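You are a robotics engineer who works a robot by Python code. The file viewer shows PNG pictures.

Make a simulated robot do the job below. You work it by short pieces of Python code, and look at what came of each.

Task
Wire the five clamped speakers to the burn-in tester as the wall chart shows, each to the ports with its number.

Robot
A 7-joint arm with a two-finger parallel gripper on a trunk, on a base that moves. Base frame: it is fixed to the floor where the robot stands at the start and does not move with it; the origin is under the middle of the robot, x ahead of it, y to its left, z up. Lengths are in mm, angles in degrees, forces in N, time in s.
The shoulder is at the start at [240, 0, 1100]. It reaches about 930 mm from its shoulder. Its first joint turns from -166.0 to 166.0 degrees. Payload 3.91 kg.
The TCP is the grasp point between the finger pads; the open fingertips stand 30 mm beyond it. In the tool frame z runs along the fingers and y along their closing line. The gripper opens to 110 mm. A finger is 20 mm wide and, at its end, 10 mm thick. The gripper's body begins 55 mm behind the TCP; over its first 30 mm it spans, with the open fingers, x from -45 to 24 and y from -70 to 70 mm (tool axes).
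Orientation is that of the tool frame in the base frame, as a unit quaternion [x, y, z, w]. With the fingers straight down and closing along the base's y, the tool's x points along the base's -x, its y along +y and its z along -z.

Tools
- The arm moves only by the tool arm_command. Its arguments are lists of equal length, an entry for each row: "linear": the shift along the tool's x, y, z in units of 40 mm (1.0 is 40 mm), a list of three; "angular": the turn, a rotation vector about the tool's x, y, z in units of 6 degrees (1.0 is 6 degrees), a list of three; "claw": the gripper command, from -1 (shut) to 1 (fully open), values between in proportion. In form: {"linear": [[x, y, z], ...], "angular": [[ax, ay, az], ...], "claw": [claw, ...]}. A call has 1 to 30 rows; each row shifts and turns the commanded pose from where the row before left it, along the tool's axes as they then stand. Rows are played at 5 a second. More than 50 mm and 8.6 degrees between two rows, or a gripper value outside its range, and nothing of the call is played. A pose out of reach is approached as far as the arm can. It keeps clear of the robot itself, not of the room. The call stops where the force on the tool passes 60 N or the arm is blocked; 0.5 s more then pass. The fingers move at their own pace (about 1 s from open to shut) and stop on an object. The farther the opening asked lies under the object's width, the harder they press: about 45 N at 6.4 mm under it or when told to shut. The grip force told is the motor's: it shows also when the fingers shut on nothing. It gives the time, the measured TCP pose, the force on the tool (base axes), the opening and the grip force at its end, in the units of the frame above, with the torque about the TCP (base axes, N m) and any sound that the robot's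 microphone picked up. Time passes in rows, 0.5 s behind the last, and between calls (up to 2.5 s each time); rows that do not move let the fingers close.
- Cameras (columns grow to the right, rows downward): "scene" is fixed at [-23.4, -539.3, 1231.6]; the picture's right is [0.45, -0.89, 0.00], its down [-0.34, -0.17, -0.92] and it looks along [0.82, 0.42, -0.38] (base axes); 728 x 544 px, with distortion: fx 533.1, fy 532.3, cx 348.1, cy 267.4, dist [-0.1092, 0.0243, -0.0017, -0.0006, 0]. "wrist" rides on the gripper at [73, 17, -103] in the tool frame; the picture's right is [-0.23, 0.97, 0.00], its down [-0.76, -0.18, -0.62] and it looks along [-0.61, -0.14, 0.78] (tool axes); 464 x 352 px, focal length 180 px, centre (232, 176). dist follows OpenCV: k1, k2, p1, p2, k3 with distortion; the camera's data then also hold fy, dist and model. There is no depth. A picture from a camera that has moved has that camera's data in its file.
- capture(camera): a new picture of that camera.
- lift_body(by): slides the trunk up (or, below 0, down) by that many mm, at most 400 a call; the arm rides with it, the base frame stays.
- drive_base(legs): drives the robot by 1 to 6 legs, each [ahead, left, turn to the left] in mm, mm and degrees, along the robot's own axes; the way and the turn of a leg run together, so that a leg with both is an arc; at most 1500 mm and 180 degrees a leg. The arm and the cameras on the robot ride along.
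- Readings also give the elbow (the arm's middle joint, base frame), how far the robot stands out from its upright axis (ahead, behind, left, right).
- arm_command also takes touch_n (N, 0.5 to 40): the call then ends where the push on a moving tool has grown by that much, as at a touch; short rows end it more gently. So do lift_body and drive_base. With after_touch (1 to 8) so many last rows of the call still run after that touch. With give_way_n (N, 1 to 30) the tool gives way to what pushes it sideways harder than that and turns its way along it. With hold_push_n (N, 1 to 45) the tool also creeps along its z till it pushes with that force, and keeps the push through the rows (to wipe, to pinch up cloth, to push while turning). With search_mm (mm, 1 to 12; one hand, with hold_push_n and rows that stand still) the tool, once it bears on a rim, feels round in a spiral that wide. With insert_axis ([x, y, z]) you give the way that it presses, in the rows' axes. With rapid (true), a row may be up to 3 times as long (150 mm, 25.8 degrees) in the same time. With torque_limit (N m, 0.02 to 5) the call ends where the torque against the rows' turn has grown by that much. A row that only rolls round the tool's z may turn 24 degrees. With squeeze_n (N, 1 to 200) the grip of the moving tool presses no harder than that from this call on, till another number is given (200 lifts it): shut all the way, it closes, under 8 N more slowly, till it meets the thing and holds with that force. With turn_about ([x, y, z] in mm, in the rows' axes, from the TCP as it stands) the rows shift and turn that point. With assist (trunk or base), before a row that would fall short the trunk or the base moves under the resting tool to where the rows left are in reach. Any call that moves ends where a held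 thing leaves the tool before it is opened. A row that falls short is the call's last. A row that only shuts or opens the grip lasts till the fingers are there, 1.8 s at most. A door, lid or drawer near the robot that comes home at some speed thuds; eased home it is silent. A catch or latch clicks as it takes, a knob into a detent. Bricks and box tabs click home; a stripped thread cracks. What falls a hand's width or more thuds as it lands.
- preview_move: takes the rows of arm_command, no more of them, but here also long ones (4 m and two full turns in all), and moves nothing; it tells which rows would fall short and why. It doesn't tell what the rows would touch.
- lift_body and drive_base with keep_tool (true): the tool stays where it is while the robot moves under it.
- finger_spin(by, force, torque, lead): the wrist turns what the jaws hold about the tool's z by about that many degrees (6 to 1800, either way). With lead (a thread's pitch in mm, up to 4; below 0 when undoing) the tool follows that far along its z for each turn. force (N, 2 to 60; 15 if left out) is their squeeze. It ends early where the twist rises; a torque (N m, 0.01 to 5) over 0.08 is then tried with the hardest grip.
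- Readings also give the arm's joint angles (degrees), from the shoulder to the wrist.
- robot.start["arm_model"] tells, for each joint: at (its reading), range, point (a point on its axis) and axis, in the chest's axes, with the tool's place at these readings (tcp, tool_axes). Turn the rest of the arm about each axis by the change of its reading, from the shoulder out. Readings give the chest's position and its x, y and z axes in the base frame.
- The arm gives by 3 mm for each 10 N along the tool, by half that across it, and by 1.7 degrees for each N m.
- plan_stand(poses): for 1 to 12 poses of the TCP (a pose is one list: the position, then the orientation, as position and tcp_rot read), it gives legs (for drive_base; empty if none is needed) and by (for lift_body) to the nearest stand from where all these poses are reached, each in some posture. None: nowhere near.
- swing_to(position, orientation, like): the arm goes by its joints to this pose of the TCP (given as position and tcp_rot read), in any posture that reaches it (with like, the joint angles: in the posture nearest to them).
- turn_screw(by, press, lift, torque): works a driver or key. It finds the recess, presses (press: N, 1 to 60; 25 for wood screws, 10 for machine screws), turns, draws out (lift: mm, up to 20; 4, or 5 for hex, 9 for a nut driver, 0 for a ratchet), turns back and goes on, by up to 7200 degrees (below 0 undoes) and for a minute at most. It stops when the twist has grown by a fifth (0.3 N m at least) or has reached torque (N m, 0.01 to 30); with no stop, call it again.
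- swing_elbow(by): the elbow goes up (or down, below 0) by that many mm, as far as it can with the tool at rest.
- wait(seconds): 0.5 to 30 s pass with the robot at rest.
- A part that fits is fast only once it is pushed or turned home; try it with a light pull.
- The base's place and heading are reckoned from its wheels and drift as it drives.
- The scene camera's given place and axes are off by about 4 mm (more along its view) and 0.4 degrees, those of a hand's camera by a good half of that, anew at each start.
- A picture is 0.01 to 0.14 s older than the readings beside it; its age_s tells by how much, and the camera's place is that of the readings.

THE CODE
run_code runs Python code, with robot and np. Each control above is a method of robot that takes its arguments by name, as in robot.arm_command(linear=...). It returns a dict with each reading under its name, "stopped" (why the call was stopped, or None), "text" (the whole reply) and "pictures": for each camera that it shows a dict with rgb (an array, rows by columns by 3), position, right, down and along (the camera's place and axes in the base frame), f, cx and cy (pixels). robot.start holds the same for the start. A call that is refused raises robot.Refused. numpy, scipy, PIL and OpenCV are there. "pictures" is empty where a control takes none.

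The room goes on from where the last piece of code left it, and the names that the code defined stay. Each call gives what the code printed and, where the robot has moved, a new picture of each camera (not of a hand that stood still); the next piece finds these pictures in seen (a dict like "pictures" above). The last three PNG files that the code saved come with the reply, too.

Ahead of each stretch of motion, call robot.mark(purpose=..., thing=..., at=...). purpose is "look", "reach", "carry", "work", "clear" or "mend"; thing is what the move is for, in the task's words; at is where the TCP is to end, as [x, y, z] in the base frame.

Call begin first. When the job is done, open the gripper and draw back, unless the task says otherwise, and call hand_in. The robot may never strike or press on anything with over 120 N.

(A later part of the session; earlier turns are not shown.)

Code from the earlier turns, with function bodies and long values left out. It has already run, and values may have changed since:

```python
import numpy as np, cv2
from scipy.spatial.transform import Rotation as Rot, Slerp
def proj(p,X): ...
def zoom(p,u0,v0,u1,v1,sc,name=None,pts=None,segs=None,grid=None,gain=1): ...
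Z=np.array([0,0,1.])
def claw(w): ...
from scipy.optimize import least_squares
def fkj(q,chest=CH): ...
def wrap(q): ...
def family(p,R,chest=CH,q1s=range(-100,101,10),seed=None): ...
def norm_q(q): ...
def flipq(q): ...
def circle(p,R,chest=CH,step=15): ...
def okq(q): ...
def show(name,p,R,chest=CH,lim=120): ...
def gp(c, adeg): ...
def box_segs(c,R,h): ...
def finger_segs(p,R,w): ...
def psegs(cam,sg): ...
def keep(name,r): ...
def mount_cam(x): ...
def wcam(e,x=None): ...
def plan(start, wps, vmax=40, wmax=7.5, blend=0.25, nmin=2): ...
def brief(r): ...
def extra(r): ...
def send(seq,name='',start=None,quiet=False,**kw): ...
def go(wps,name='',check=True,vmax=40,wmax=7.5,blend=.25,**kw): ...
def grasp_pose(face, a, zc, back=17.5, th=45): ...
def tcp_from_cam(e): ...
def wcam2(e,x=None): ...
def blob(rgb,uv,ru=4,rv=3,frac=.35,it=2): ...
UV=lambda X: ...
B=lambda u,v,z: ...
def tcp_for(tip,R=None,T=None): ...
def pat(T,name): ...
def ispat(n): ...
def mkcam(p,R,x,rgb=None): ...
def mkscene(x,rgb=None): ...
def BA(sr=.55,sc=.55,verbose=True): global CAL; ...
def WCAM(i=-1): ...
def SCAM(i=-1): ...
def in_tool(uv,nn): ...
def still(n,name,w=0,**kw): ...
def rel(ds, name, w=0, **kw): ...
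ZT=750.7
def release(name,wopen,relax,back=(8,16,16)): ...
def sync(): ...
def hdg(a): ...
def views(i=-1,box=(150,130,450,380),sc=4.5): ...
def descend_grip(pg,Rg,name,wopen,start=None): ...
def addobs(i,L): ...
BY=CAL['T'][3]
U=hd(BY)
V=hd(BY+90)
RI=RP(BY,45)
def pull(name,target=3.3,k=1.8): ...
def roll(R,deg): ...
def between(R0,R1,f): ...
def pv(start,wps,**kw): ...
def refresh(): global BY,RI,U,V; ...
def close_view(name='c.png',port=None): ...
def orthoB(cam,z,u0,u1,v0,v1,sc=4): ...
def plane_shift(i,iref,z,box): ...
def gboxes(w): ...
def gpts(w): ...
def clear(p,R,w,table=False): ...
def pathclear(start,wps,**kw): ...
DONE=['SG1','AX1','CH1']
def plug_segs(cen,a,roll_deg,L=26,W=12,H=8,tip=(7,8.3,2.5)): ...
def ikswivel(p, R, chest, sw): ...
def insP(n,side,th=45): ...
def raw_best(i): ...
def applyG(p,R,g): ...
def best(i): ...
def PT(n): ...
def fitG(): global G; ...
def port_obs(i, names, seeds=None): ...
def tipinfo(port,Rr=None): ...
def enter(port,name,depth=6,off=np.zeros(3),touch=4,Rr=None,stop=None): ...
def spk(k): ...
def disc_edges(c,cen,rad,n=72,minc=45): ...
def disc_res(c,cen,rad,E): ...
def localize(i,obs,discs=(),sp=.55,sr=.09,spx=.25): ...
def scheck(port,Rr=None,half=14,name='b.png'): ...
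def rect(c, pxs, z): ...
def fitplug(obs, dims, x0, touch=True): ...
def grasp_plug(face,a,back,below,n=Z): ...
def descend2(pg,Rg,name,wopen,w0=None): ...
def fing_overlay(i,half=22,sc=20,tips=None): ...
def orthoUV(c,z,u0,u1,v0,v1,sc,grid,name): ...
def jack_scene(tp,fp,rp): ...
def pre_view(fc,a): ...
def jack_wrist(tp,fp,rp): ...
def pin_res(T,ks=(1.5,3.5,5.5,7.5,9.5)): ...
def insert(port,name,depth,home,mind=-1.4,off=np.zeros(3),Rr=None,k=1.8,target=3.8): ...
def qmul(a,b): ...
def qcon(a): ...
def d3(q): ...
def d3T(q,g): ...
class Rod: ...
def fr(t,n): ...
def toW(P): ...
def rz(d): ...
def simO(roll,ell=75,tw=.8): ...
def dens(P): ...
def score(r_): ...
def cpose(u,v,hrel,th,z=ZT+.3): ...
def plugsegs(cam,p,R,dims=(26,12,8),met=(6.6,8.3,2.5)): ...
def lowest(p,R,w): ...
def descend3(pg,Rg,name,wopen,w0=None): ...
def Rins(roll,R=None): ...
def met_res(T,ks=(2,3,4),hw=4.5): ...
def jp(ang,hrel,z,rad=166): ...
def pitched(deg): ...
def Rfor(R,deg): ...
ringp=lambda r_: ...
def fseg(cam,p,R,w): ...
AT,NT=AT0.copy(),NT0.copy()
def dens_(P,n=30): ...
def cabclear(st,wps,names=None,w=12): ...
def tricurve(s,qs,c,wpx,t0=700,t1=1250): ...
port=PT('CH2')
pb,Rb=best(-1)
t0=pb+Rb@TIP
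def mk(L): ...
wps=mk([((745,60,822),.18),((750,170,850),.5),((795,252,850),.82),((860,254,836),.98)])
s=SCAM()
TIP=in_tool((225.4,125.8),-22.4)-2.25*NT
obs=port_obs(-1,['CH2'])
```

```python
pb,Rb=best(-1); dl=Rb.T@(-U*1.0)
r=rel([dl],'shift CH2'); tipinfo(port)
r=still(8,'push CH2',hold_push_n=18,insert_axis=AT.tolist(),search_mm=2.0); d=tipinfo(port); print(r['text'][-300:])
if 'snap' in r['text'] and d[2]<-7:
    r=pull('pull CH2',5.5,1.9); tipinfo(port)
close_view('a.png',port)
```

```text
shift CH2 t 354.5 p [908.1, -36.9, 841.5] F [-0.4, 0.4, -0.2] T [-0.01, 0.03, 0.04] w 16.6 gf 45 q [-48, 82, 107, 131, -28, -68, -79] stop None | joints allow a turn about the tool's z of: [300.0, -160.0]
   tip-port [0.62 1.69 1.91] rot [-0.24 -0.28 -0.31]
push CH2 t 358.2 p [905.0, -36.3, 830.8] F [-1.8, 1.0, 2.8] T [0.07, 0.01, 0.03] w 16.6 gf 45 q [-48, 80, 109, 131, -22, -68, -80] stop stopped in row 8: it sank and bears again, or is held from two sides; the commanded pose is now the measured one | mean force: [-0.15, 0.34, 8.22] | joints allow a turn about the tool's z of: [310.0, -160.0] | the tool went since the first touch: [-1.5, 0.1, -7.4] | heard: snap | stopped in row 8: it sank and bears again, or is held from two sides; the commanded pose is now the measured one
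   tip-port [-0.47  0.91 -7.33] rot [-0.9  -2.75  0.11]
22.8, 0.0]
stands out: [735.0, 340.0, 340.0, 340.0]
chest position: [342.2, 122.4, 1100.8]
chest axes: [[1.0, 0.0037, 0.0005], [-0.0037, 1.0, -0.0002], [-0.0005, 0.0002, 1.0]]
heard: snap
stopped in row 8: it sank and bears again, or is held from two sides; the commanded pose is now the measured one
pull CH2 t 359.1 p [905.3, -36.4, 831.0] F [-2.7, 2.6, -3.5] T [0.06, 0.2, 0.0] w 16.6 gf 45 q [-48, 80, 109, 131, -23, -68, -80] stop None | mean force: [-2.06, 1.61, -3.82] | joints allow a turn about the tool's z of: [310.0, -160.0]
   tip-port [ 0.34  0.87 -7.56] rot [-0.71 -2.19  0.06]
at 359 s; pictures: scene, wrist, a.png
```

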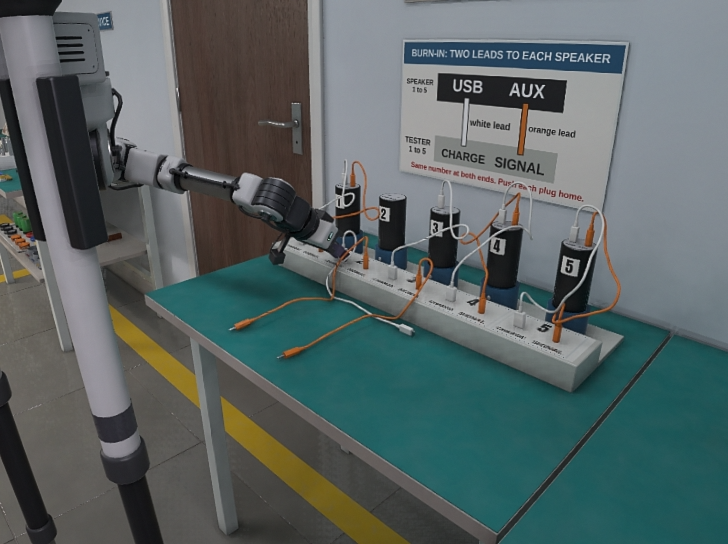

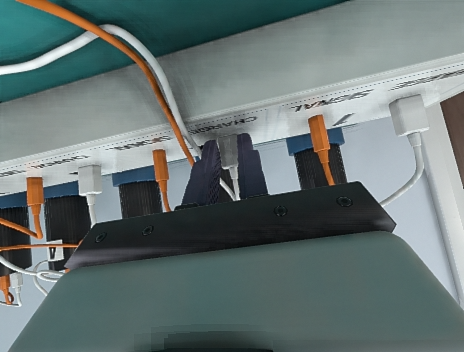

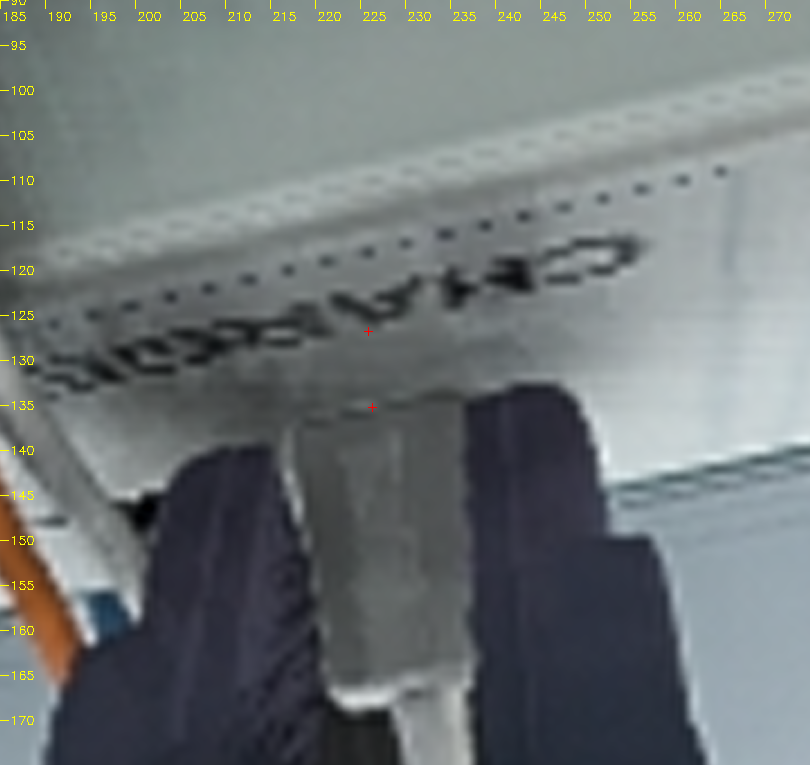

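```python
r=release('white lead 2, big plug',24,2.0,back=(8,18,22)); DONE.append('CH2')
s=SCAM(); zoom(s,222,312,262,337,24,'a.png',grid=2)
zoom(s,220,205,470,385,5.5,'b.png',grid=10,gain=1.2)
c=WCAM(); zoom(c,60,0,300,210,4.5,'c.png',grid=10)
```

```text
release t 361.0 p [874.2, -27.4, 863.6] F [-0.3, 0.4, -1.1] T [0.03, -0.02, 0.0] w 23.5 gf 0 q [-51, 82, 107, 139, -25, -73, -81] stop None | joints allow a turn about the tool's z of: [300.0, -160.0]
at 361 s; pictures: scene, wrist, a.png, b.png, c.png
```

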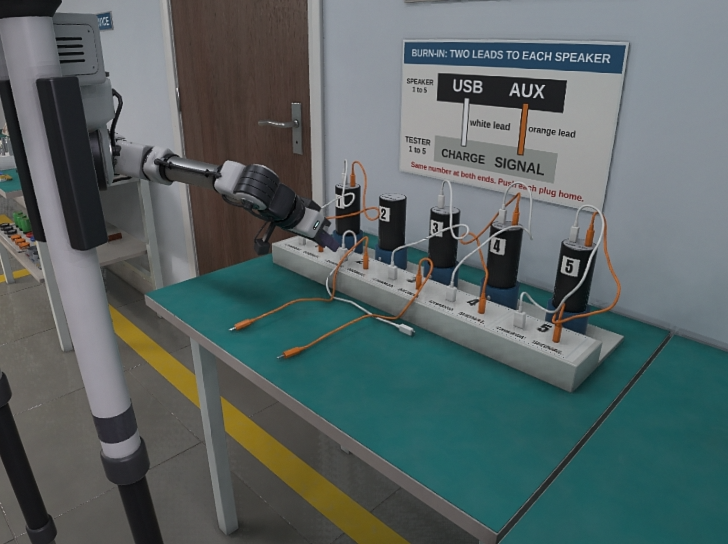

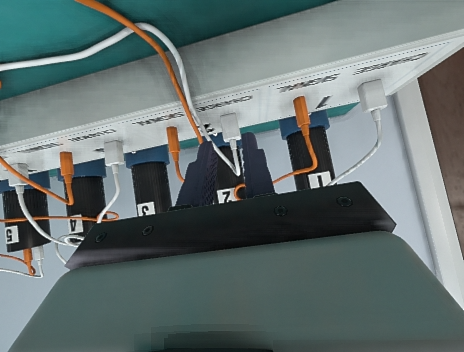

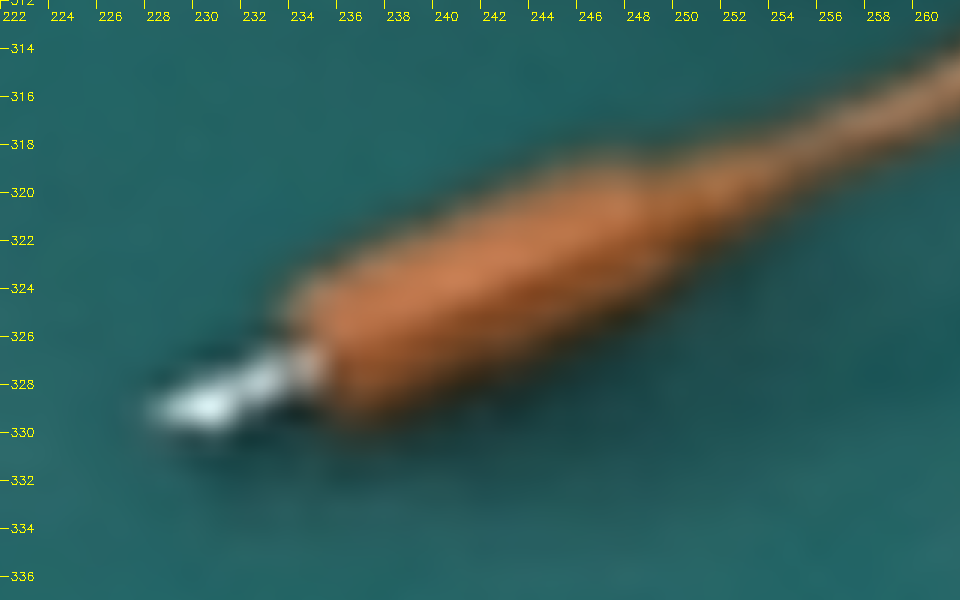

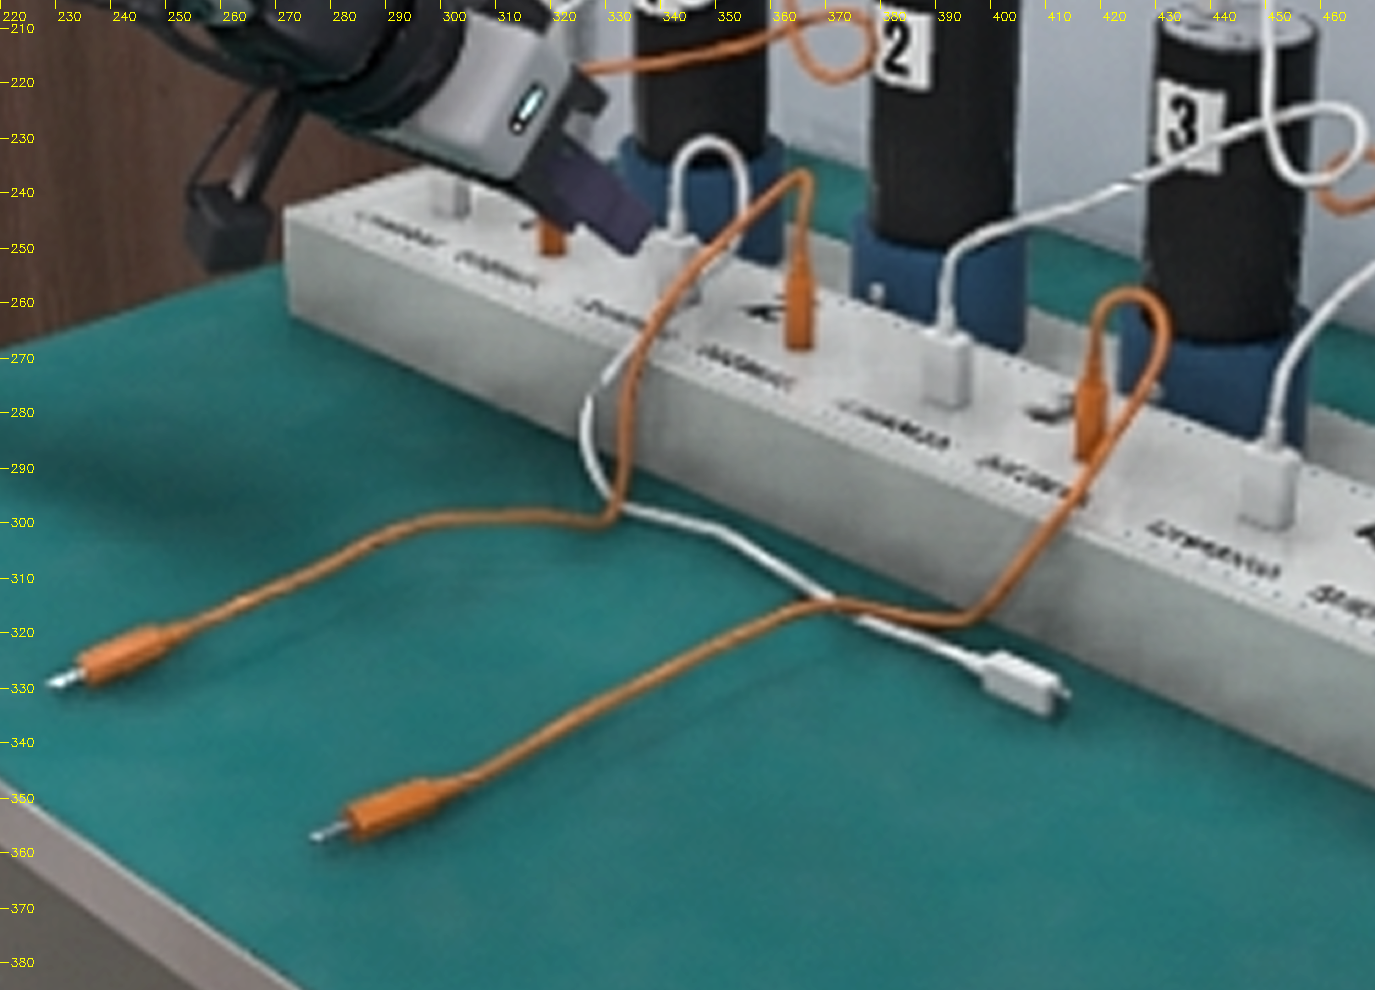

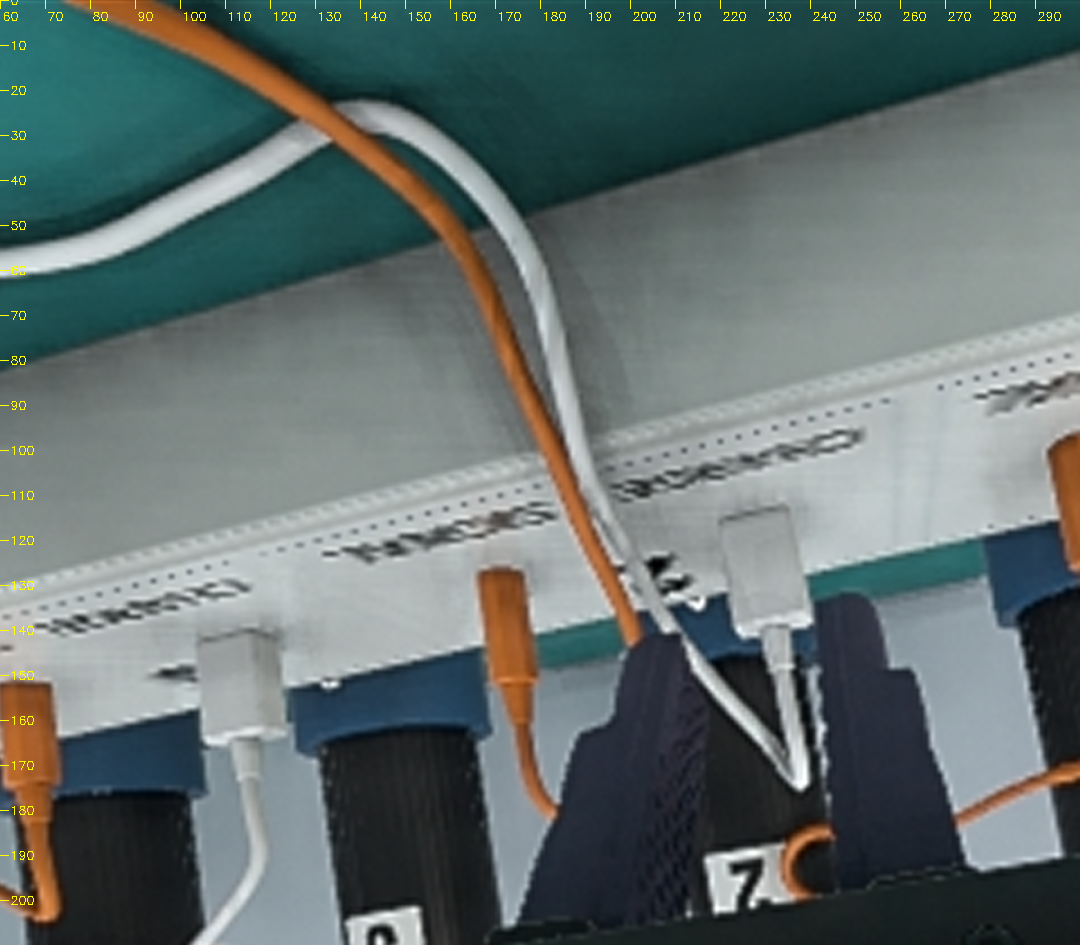

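```python
fc,a=jack_scene((228.3,329.4),(235.2,326.5),(248.5,321.2))
pg,Rg=grasp_pose(fc,a,ZT+.2,18.5); print(UV(fc),hdg(a)-BY,UV(pg))
sync(); pb,Rb=best(-1); print(UV(pb))
wps=[(B(770,248,868),between(Rb,Rg,.35),22),(B(680,238,840),between(Rb,Rg,.85),22),(pg+Z*21,Rg,22)]
pc=pathclear((pb,Rb,24),wps); pr_=pv((pb,Rb,24),wps); print(pc,pr_,cabclear((pb,Rb,24),wps,w=22))
if 'every row' in pr_[1] and pc[2][0]>12:
    robot.mark(purpose='reach',thing='orange lead 2, second jack',at=pg.round().tolist())
    r=go(wps,'pre AX2'); pre_view(fc,a)
    s=SCAM(); zoom(s,222,312,262,337,24,'b.png',grid=2)
```

```text
jack [630.99  32.87 756.  ] [645.44  28.33 756.  ] [673.12  18.64 756.  ] 161.33577860471257
[601.73 233.57 756.  ] 180.0326229784614 [634.37 233.59 779.18]
[836.27 250.32 863.18]
(15, 0, (33.6, 'CH2', np.str_('tipL'))) (15, 'every row is in reach') {'O2': (21.0, 0, 'tipL'), 'W2': (121.7, 0, 'tipL'), 'O3': (137.7, 14, 'body')}
pre AX2 15 rows t 364.4 p [676.3, 23.4, 801.1] F [-0.5, 0.0, 0.4] T [0.02, 0.0, 0.0] w 22.8 gf 0 q [-39, 80, 109, 119, -112, -100, -64] stop None | joints allow a turn about the tool's z of: [240.0, -140.0]
    err [0.53 5.49 0.92] [0.18 0.1  0.42]
at 364 s; pictures: scene, wrist, a.png, b.png
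```

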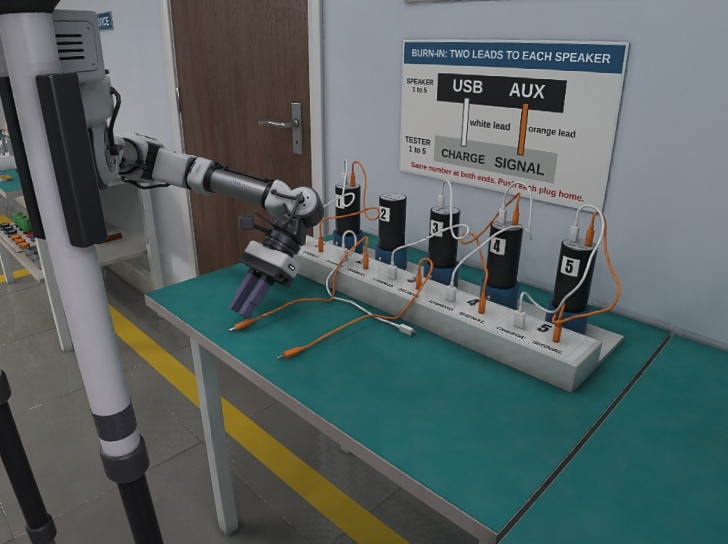

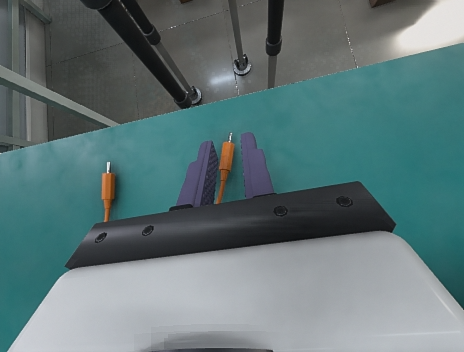

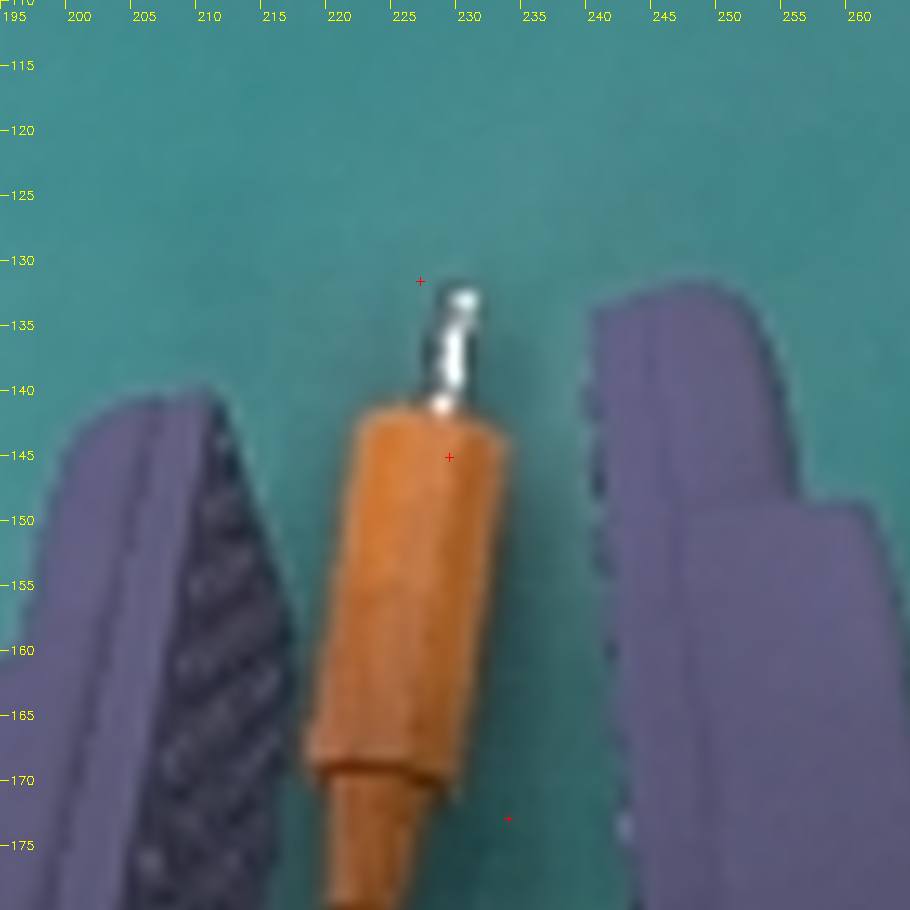

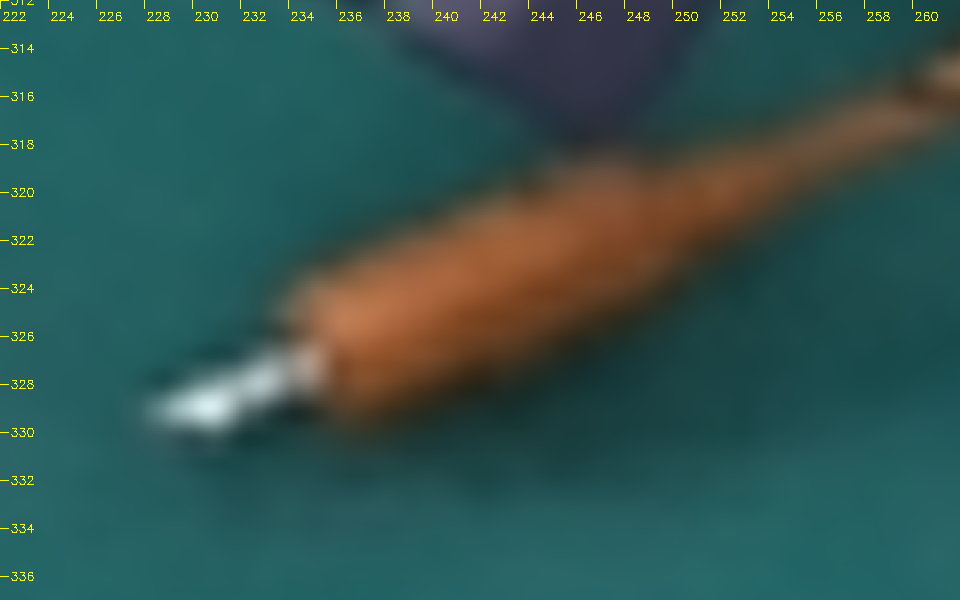

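```python
c=WCAM(); s=SCAM()
def fitjack(cw,cs,pw,ps,x0):
    def mk_(x): return x[:3],Rot.from_euler('ZY',x[3:5],degrees=True).as_matrix()[:,0]
    def f(x):
        p,a=mk_(x); P=np.array([p+a*13.7,p,p-a*28])
        return np.r_[((proj(cw,P)-np.array(pw))/.4).ravel(),((proj(cs,P)-np.array(ps)+x[5:7])/.4).ravel(),x[5:7]/.6,(min(p[2],P[2,2])-5.1*np.cos(np.radians(x[4]))-ZT)/.4]
    o=least_squares(f,np.r_[x0,0,0],loss='soft_l1'); p,a=mk_(o.x); print('   jack face',UV(p),'hrel %.1f pitch %.1f'%(o.x[3]-BY,o.x[4]),'sd',np.sqrt(np.diag(np.linalg.inv(o.jac.T@o.jac)))[:5],'res',(o.fun*.4).round(1)); return p,a
pp,a=fitjack(c,s,[(230.4,131.8),(228.4,142.9),(224.2,169.6)],[(228.3,329.4),(235.2,326.5),(248.5,321.2)],np.r_[fc,BY+163,8])
pg,Rg=grasp_plug(pp,a,18.5,5.0,Z); print(UV(pg),lowest(pg,Rg,20))
pre_view(pp,a)
```

```text
jack face [599.52 232.79 755.74] hrel 164.3 pitch 11.9 sd [0.39 0.28 0.4  0.85 2.45] res [ 0.  -0.8  0.   0.3 -0.1  0.3 -0.3  0.4 -0.3  0.3  0.4 -0.6  0.5 -0.4  0.1]
[625.66 225.46 785.26] 4.0
at 364 s; pictures: a.png
```

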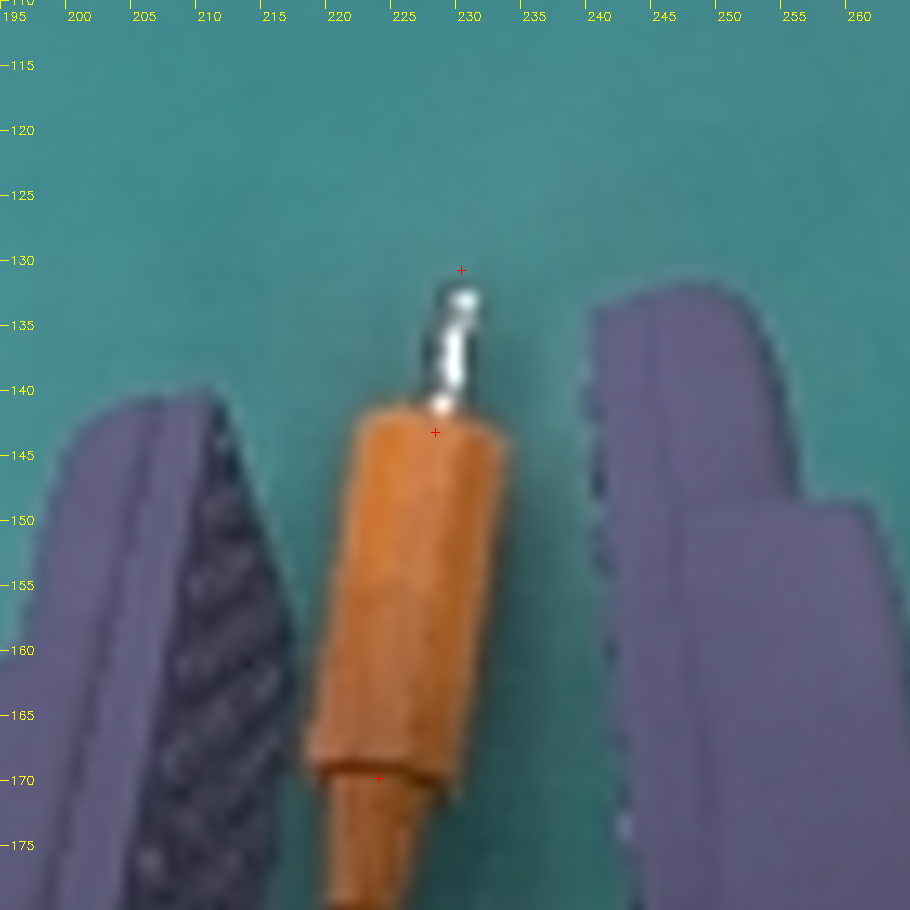

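```python
def descend4(pg,Rg,name,wopen,w0=None,prof=((.97,.68),(.88,.34),(.65,.06),(.34,0),(.1,0),(0,0))):
    pb,Rb=best(-1); st=(pb,Rb,w0 or wopen); cn=np.array([-10,0,30.]); c0=pb+Rb@cn; c1=pg+Rg@cn; n=Rg@NT; h=(c0-c1)@n; seq=[]
    for k,m in prof:
        R=between(Rb,Rg,1-m); seq.append((c1+n*h*k+(c0-c1-n*h)*m-R@cn,R,wopen))
    return send(seq+[(pg,Rg,0)]*2,name,start=st)
pg,Rg=grasp_plug(pp,a,18.5,5.5,Z)
r=descend4(pg,Rg,'grip AX2',21,22.8)
close_view('a.png'); s=SCAM(); pb,Rb=best(-1); print('n',Rb.T@(pp-pb)@NT,Rb.T@a)
zoom(s,222,312,262,337,24,'b.png',grid=2,pts=proj(s,np.array([pp+a*13.7,pp,pp-a*28])))
```

```text
grip AX2 8 rows t 366.7 p [666.4, 14.2, 784.1] F [-0.2, -0.1, 0.5] T [0.04, 0.02, -0.03] w 10.5 gf 46 q [-36, 81, 110, 126, -99, -96, -58] stop None | mean force: [0.14, -0.06, 0.3] | joints allow a turn about the tool's z of: [230.0, -130.0]
    err [ 1.4   1.26 -0.67] [-0.36 -0.03  0.12]
n -21.807044800815397 [0.71 0.   0.71]
at 367 s; pictures: scene, wrist, a.png, b.png
```

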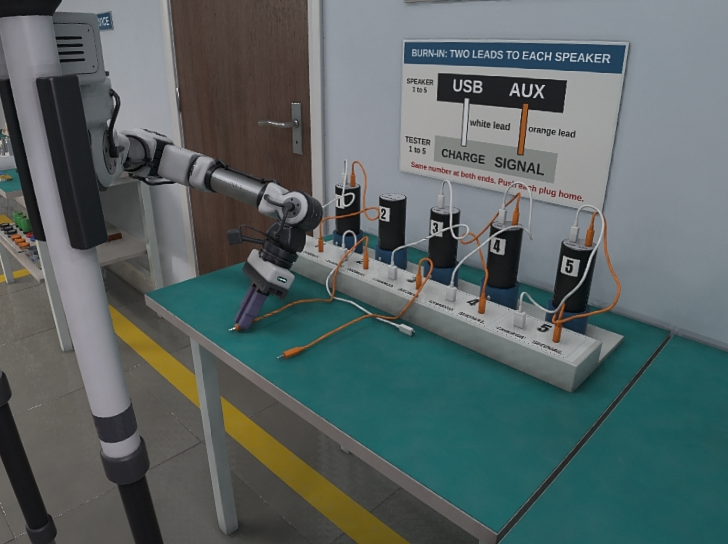

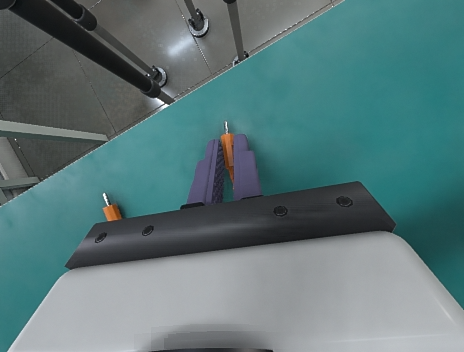

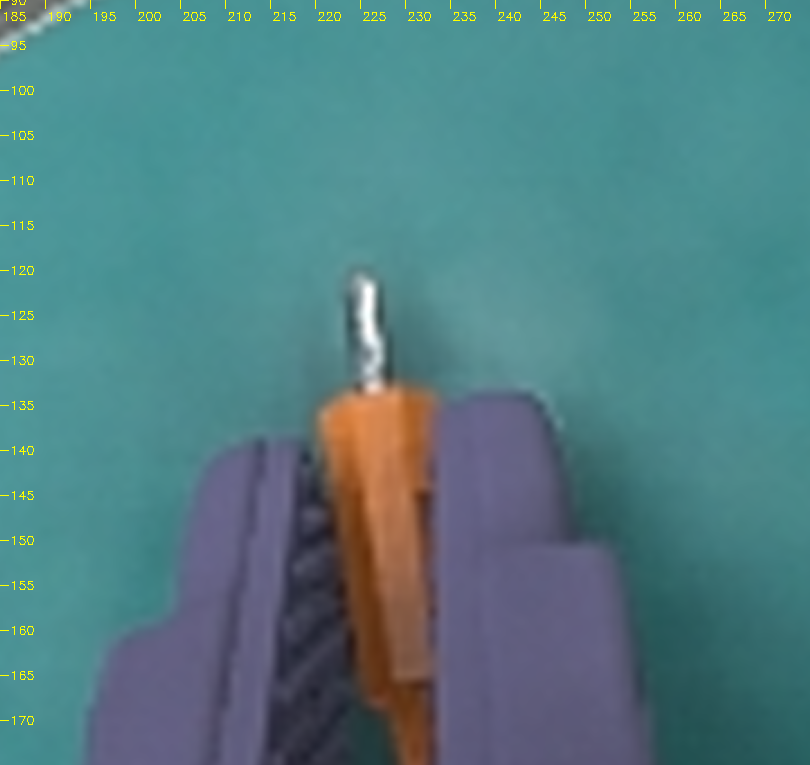

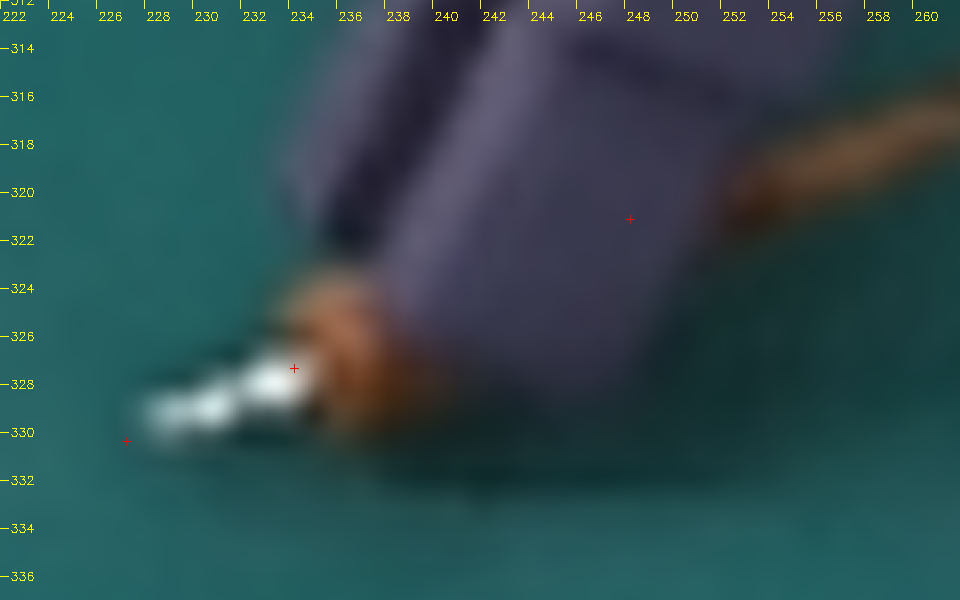

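```python
TIP=in_tool((224.8,120.0),-22.3); print(TIP,TIP@AT)
port=PT('AX2'); sync(); pb,Rb=best(-1); t0=pb+Rb@TIP; print(UV(t0))
wps=[(tcp_for(t0+Z*28+U*10,Rb),Rb,0)]
for (u,v,z),f in (((700,205,860),.28),((820,175,940),.66),((940,172,968),.96),((1006,196,954),1)):
    R=between(Rb,RI,f); wps.append((tcp_for(B(u,v,z),R),R,0))
wps.append((tcp_for(port+Z*12),RI,0))
pc=pathclear((pb,Rb,0),wps); pr_=pv((pb,Rb,0),wps); print(pc,pr_,cabclear((pb,Rb,0),wps,['W2','O3']))
if 'every row' in pr_[1] and pc[2][0]>12:
    robot.mark(purpose='carry',thing='orange lead 2, second jack to speaker 2 AUX',at=tcp_for(port-Z*14).round().tolist())
    r=go(wps,'carry AX2')
    tipinfo(port); close_view('a.png',port); scheck(port,half=20)
    s=SCAM(); zoom(s,250,150,470,385,4.5,'c.png',grid=10,gain=1.2)
```

```text
[16.46  0.66 48.  ] 45.58499776433121
[587.46 234.82 752.65]
(16, 15, (29.1, 'spk2', np.str_('tipL'))) (16, 'every row is in reach') {'W2': (87.3, 12, 'tipL'), 'O3': (142.9, 0, 'lug')}
carry AX2 16 rows t 370.4 p [1008.6, -121.1, 981.8] F [1.0, 0.7, -0.6] T [0.0, 0.05, 0.01] w 10.5 gf 45 q [-30, 93, 89, 110, -52, -70, -68] stop None | joints allow a turn about the tool's z of: [260.0, -240.0]
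    err [ 1.14  5.41 -0.58] [ 0.22 -0.06  0.11]
   tip-port [-1.34  0.72 11.73] rot [ 0.18 -0.06 -0.15]
   scene tip [397.86 191.96] port [398.34 197.16] per U,V,Z [[0.3, -0.08], [-0.35, -0.08], [0.02, -0.45]]
at 370 s; pictures: scene, wrist, a.png, b.png, c.png
```

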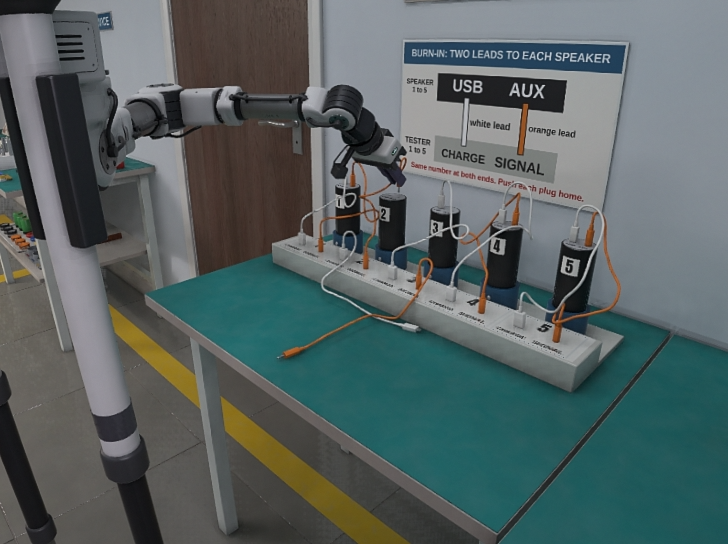

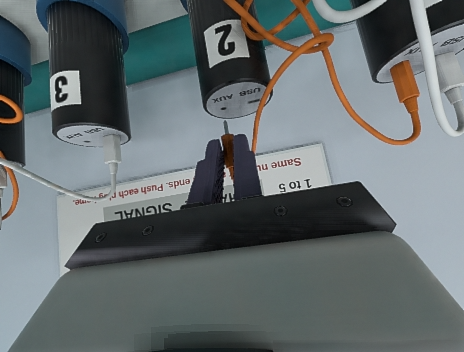

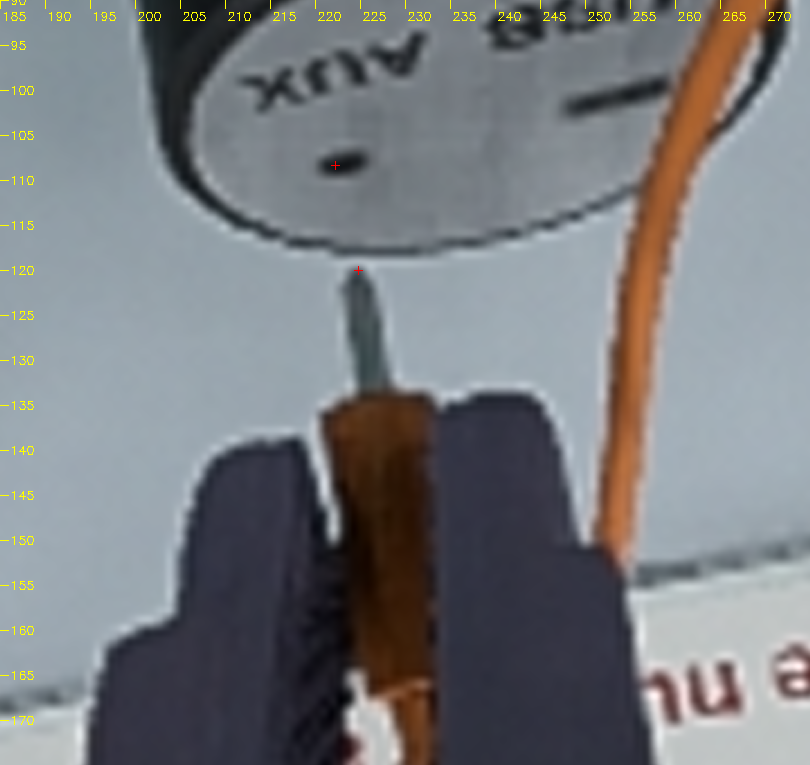

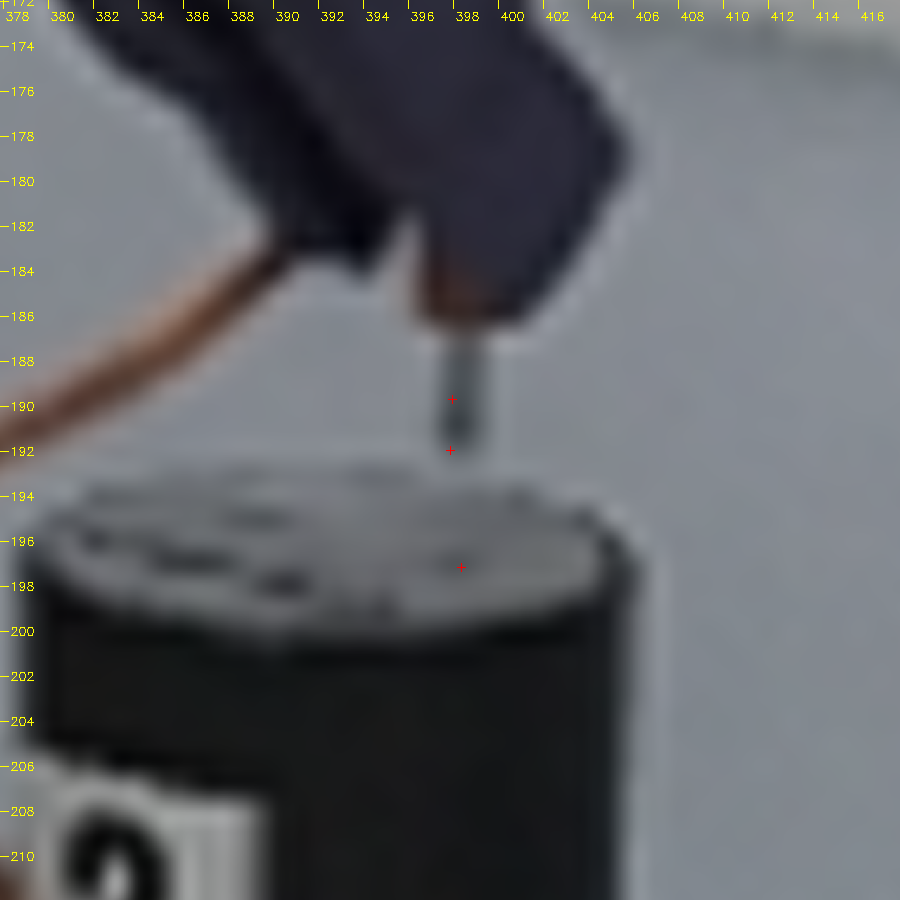

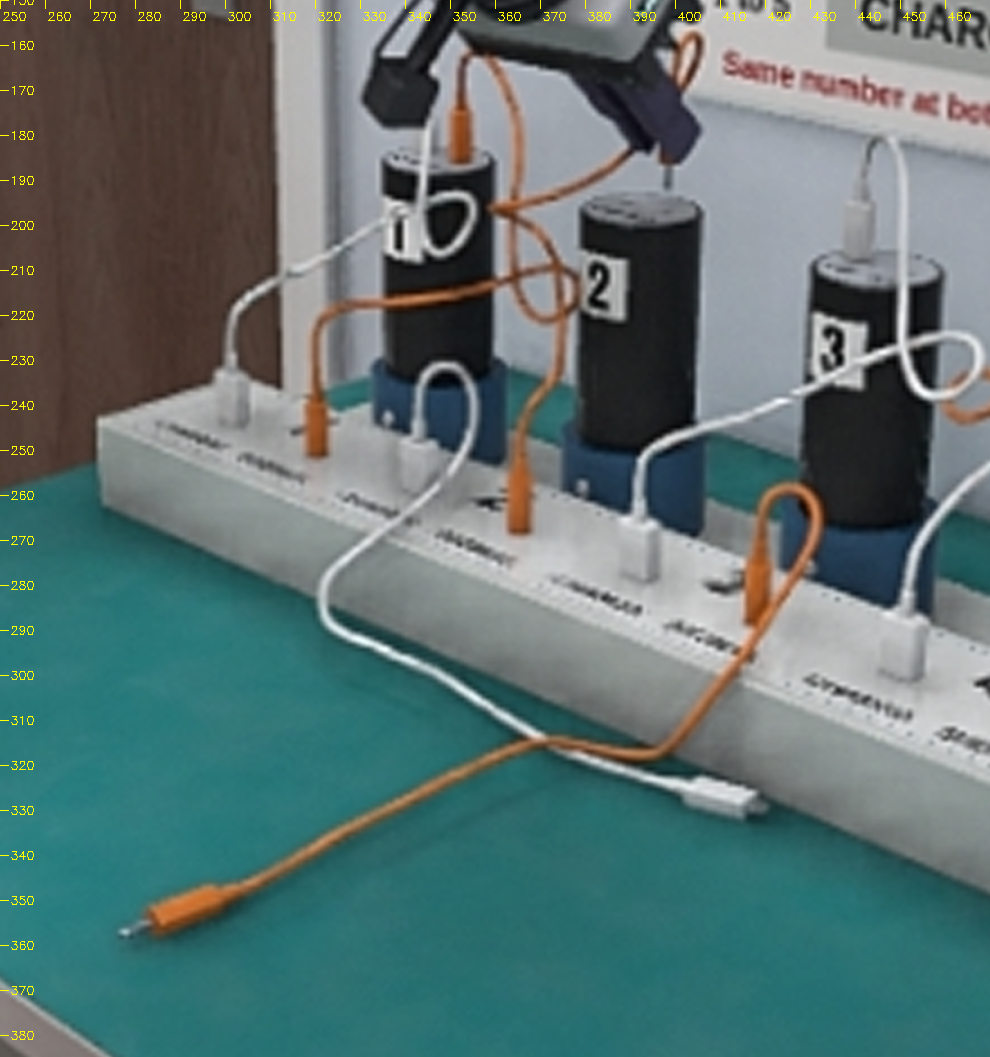

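```python
c=WCAM(); s=SCAM()
zoom(c,190,0,440,200,4.5,'a.png',grid=10)
o=tricurve(s,[(390,183.5),(385,188),(378,192.3),(370,195),(360,196)],c,[(253,160),(254,140),(257,115),(263,100),(272,82),(285,64),(300,52),(318,42),(331,37)],900,1400)
print(UV(PT('UC2')))
obs=port_obs(-1,['AX2']); print(obs)
localize(-1,obs,discs=(2,)); tipinfo(port); print(pin_res(TIP).T)
```

```text
(390, 183.5) [1017.  228.  951.] 0.5 [255. 130.]
(385, 188) [1005.  232.  942.] 0.3 [257. 113.]
(378, 192.3) [992. 241. 933.] 0.4 [267.  91.]
(370, 195) [978. 252. 928.] 0.3 [283.  66.]
(360, 196) [973. 277. 922.] 0.1 [326.  39.]
[1017.15  230.76  924.8 ]
[('AX2', array([223.08, 108.23]))]
   loc [ 0.12 -0.79  0.08] [-0.01  0.02 -0.01] AX2(-0.1,-0.3) {2: 33} cost 3.3
   tip-port [-1.23 -0.08 11.8 ] rot [ 0.17 -0.04 -0.16]
[[ 0.07  0.08  0.1   0.13  0.16]
 [56.63 63.18 56.57 51.37 50.1 ]]
at 370 s; pictures: a.png
```

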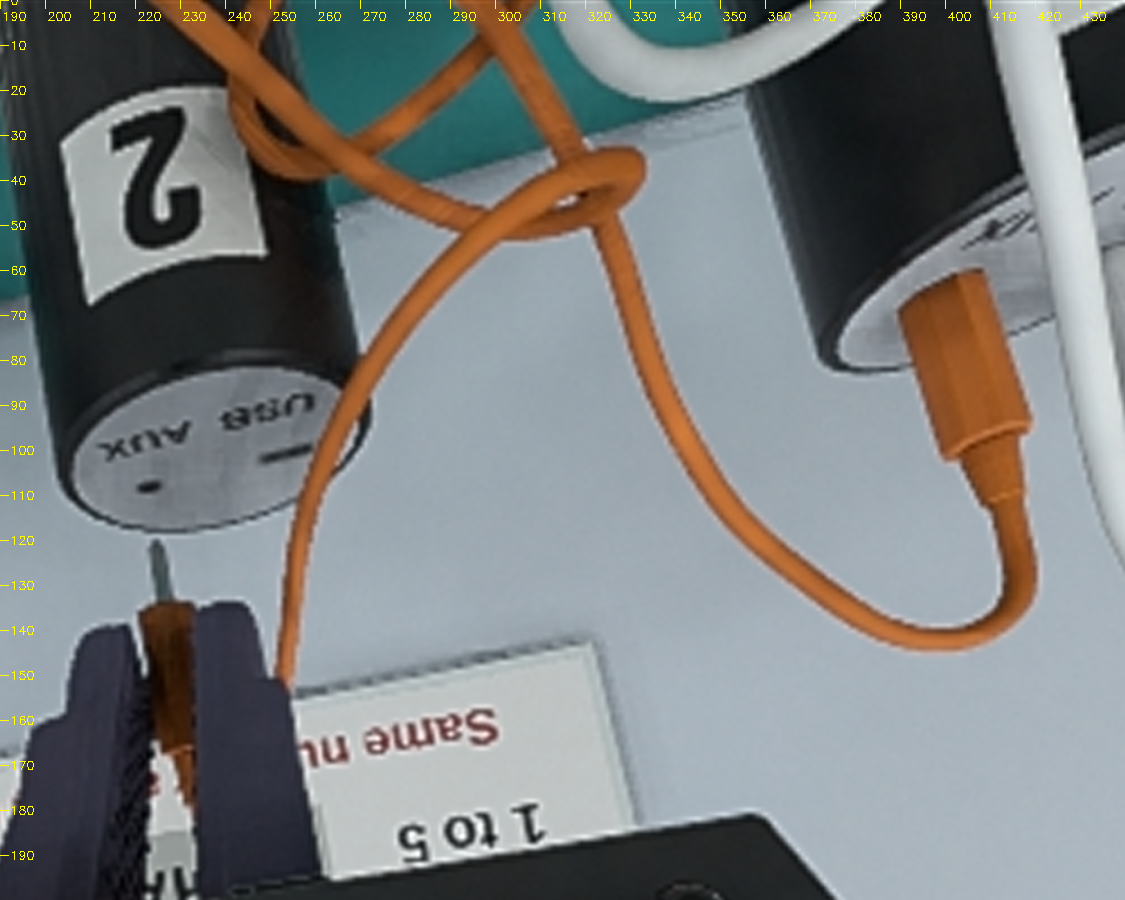

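```python
TIP=in_tool((224.8,120.0),-22.6); tipinfo(port)
robot.mark(purpose='work',thing='orange lead 2, second jack into speaker 2 AUX',at=tcp_for(port-Z*14).round().tolist())
insert(port,'AX2',9,-14,off=-U*.5,k=1.9,target=4)
s=SCAM(); zoom(s,345,150,425,240,11,'b.png',grid=5,gain=1.2)
```

```text
tip-port [-0.93 -0.12 11.66] rot [ 0.17 -0.04 -0.16]
enter AX2 12 rows t 373.2 p [1009.2, -120.5, 965.4] F [-0.9, 3.1, 0.1] T [0.13, 0.05, 0.05] w 10.5 gf 45 q [-30, 92, 90, 109, -50, -70, -68] stop stopped in row 11: the force on the tool changed by as much as was asked; the commanded pose now lies on the row's line, as far along as the tool got | joints allow a turn about the tool's z of: [260.0, -240.0] | stopped in row 11: the force on the tool changed by as much as was asked; the commanded pose now lies on the row's line, as far along as the tool got
    err [2.48 5.72 3.58] [ 0.51 -0.    0.34]
   tip-port [-0.72  0.92 -4.21] rot [0.44 0.1  0.04]
push AX2 t 374.8 p [1008.9, -120.8, 955.8] F [0.2, 5.2, 14.5] T [0.03, -0.34, 0.11] w 10.5 gf 45 q [-30, 90, 91, 110, -47, -70, -70] stop None | mean force: [-0.2, 4.12, 8.77] | joints allow a turn about the tool's z of: [260.0, -250.0] | heard: snap
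   tip-port [ -0.19   0.58 -13.73] rot [ 0.06 -0.99  0.24]
pull AX2 t 375.9 p [1009.7, -119.9, 957.2] F [-2.8, 0.6, -1.4] T [-0.06, 0.01, 0.02] w 10.5 gf 44 q [-30, 90, 90, 110, -49, -69, -68] stop None | mean force: [-1.64, 1.06, -0.56] | joints allow a turn about the tool's z of: [260.0, -250.0]
   tip-port [ -0.53   1.39 -13.71] rot [-0.13  0.12 -0.28]
at 376 s; pictures: scene, wrist, a.png, b.png
```

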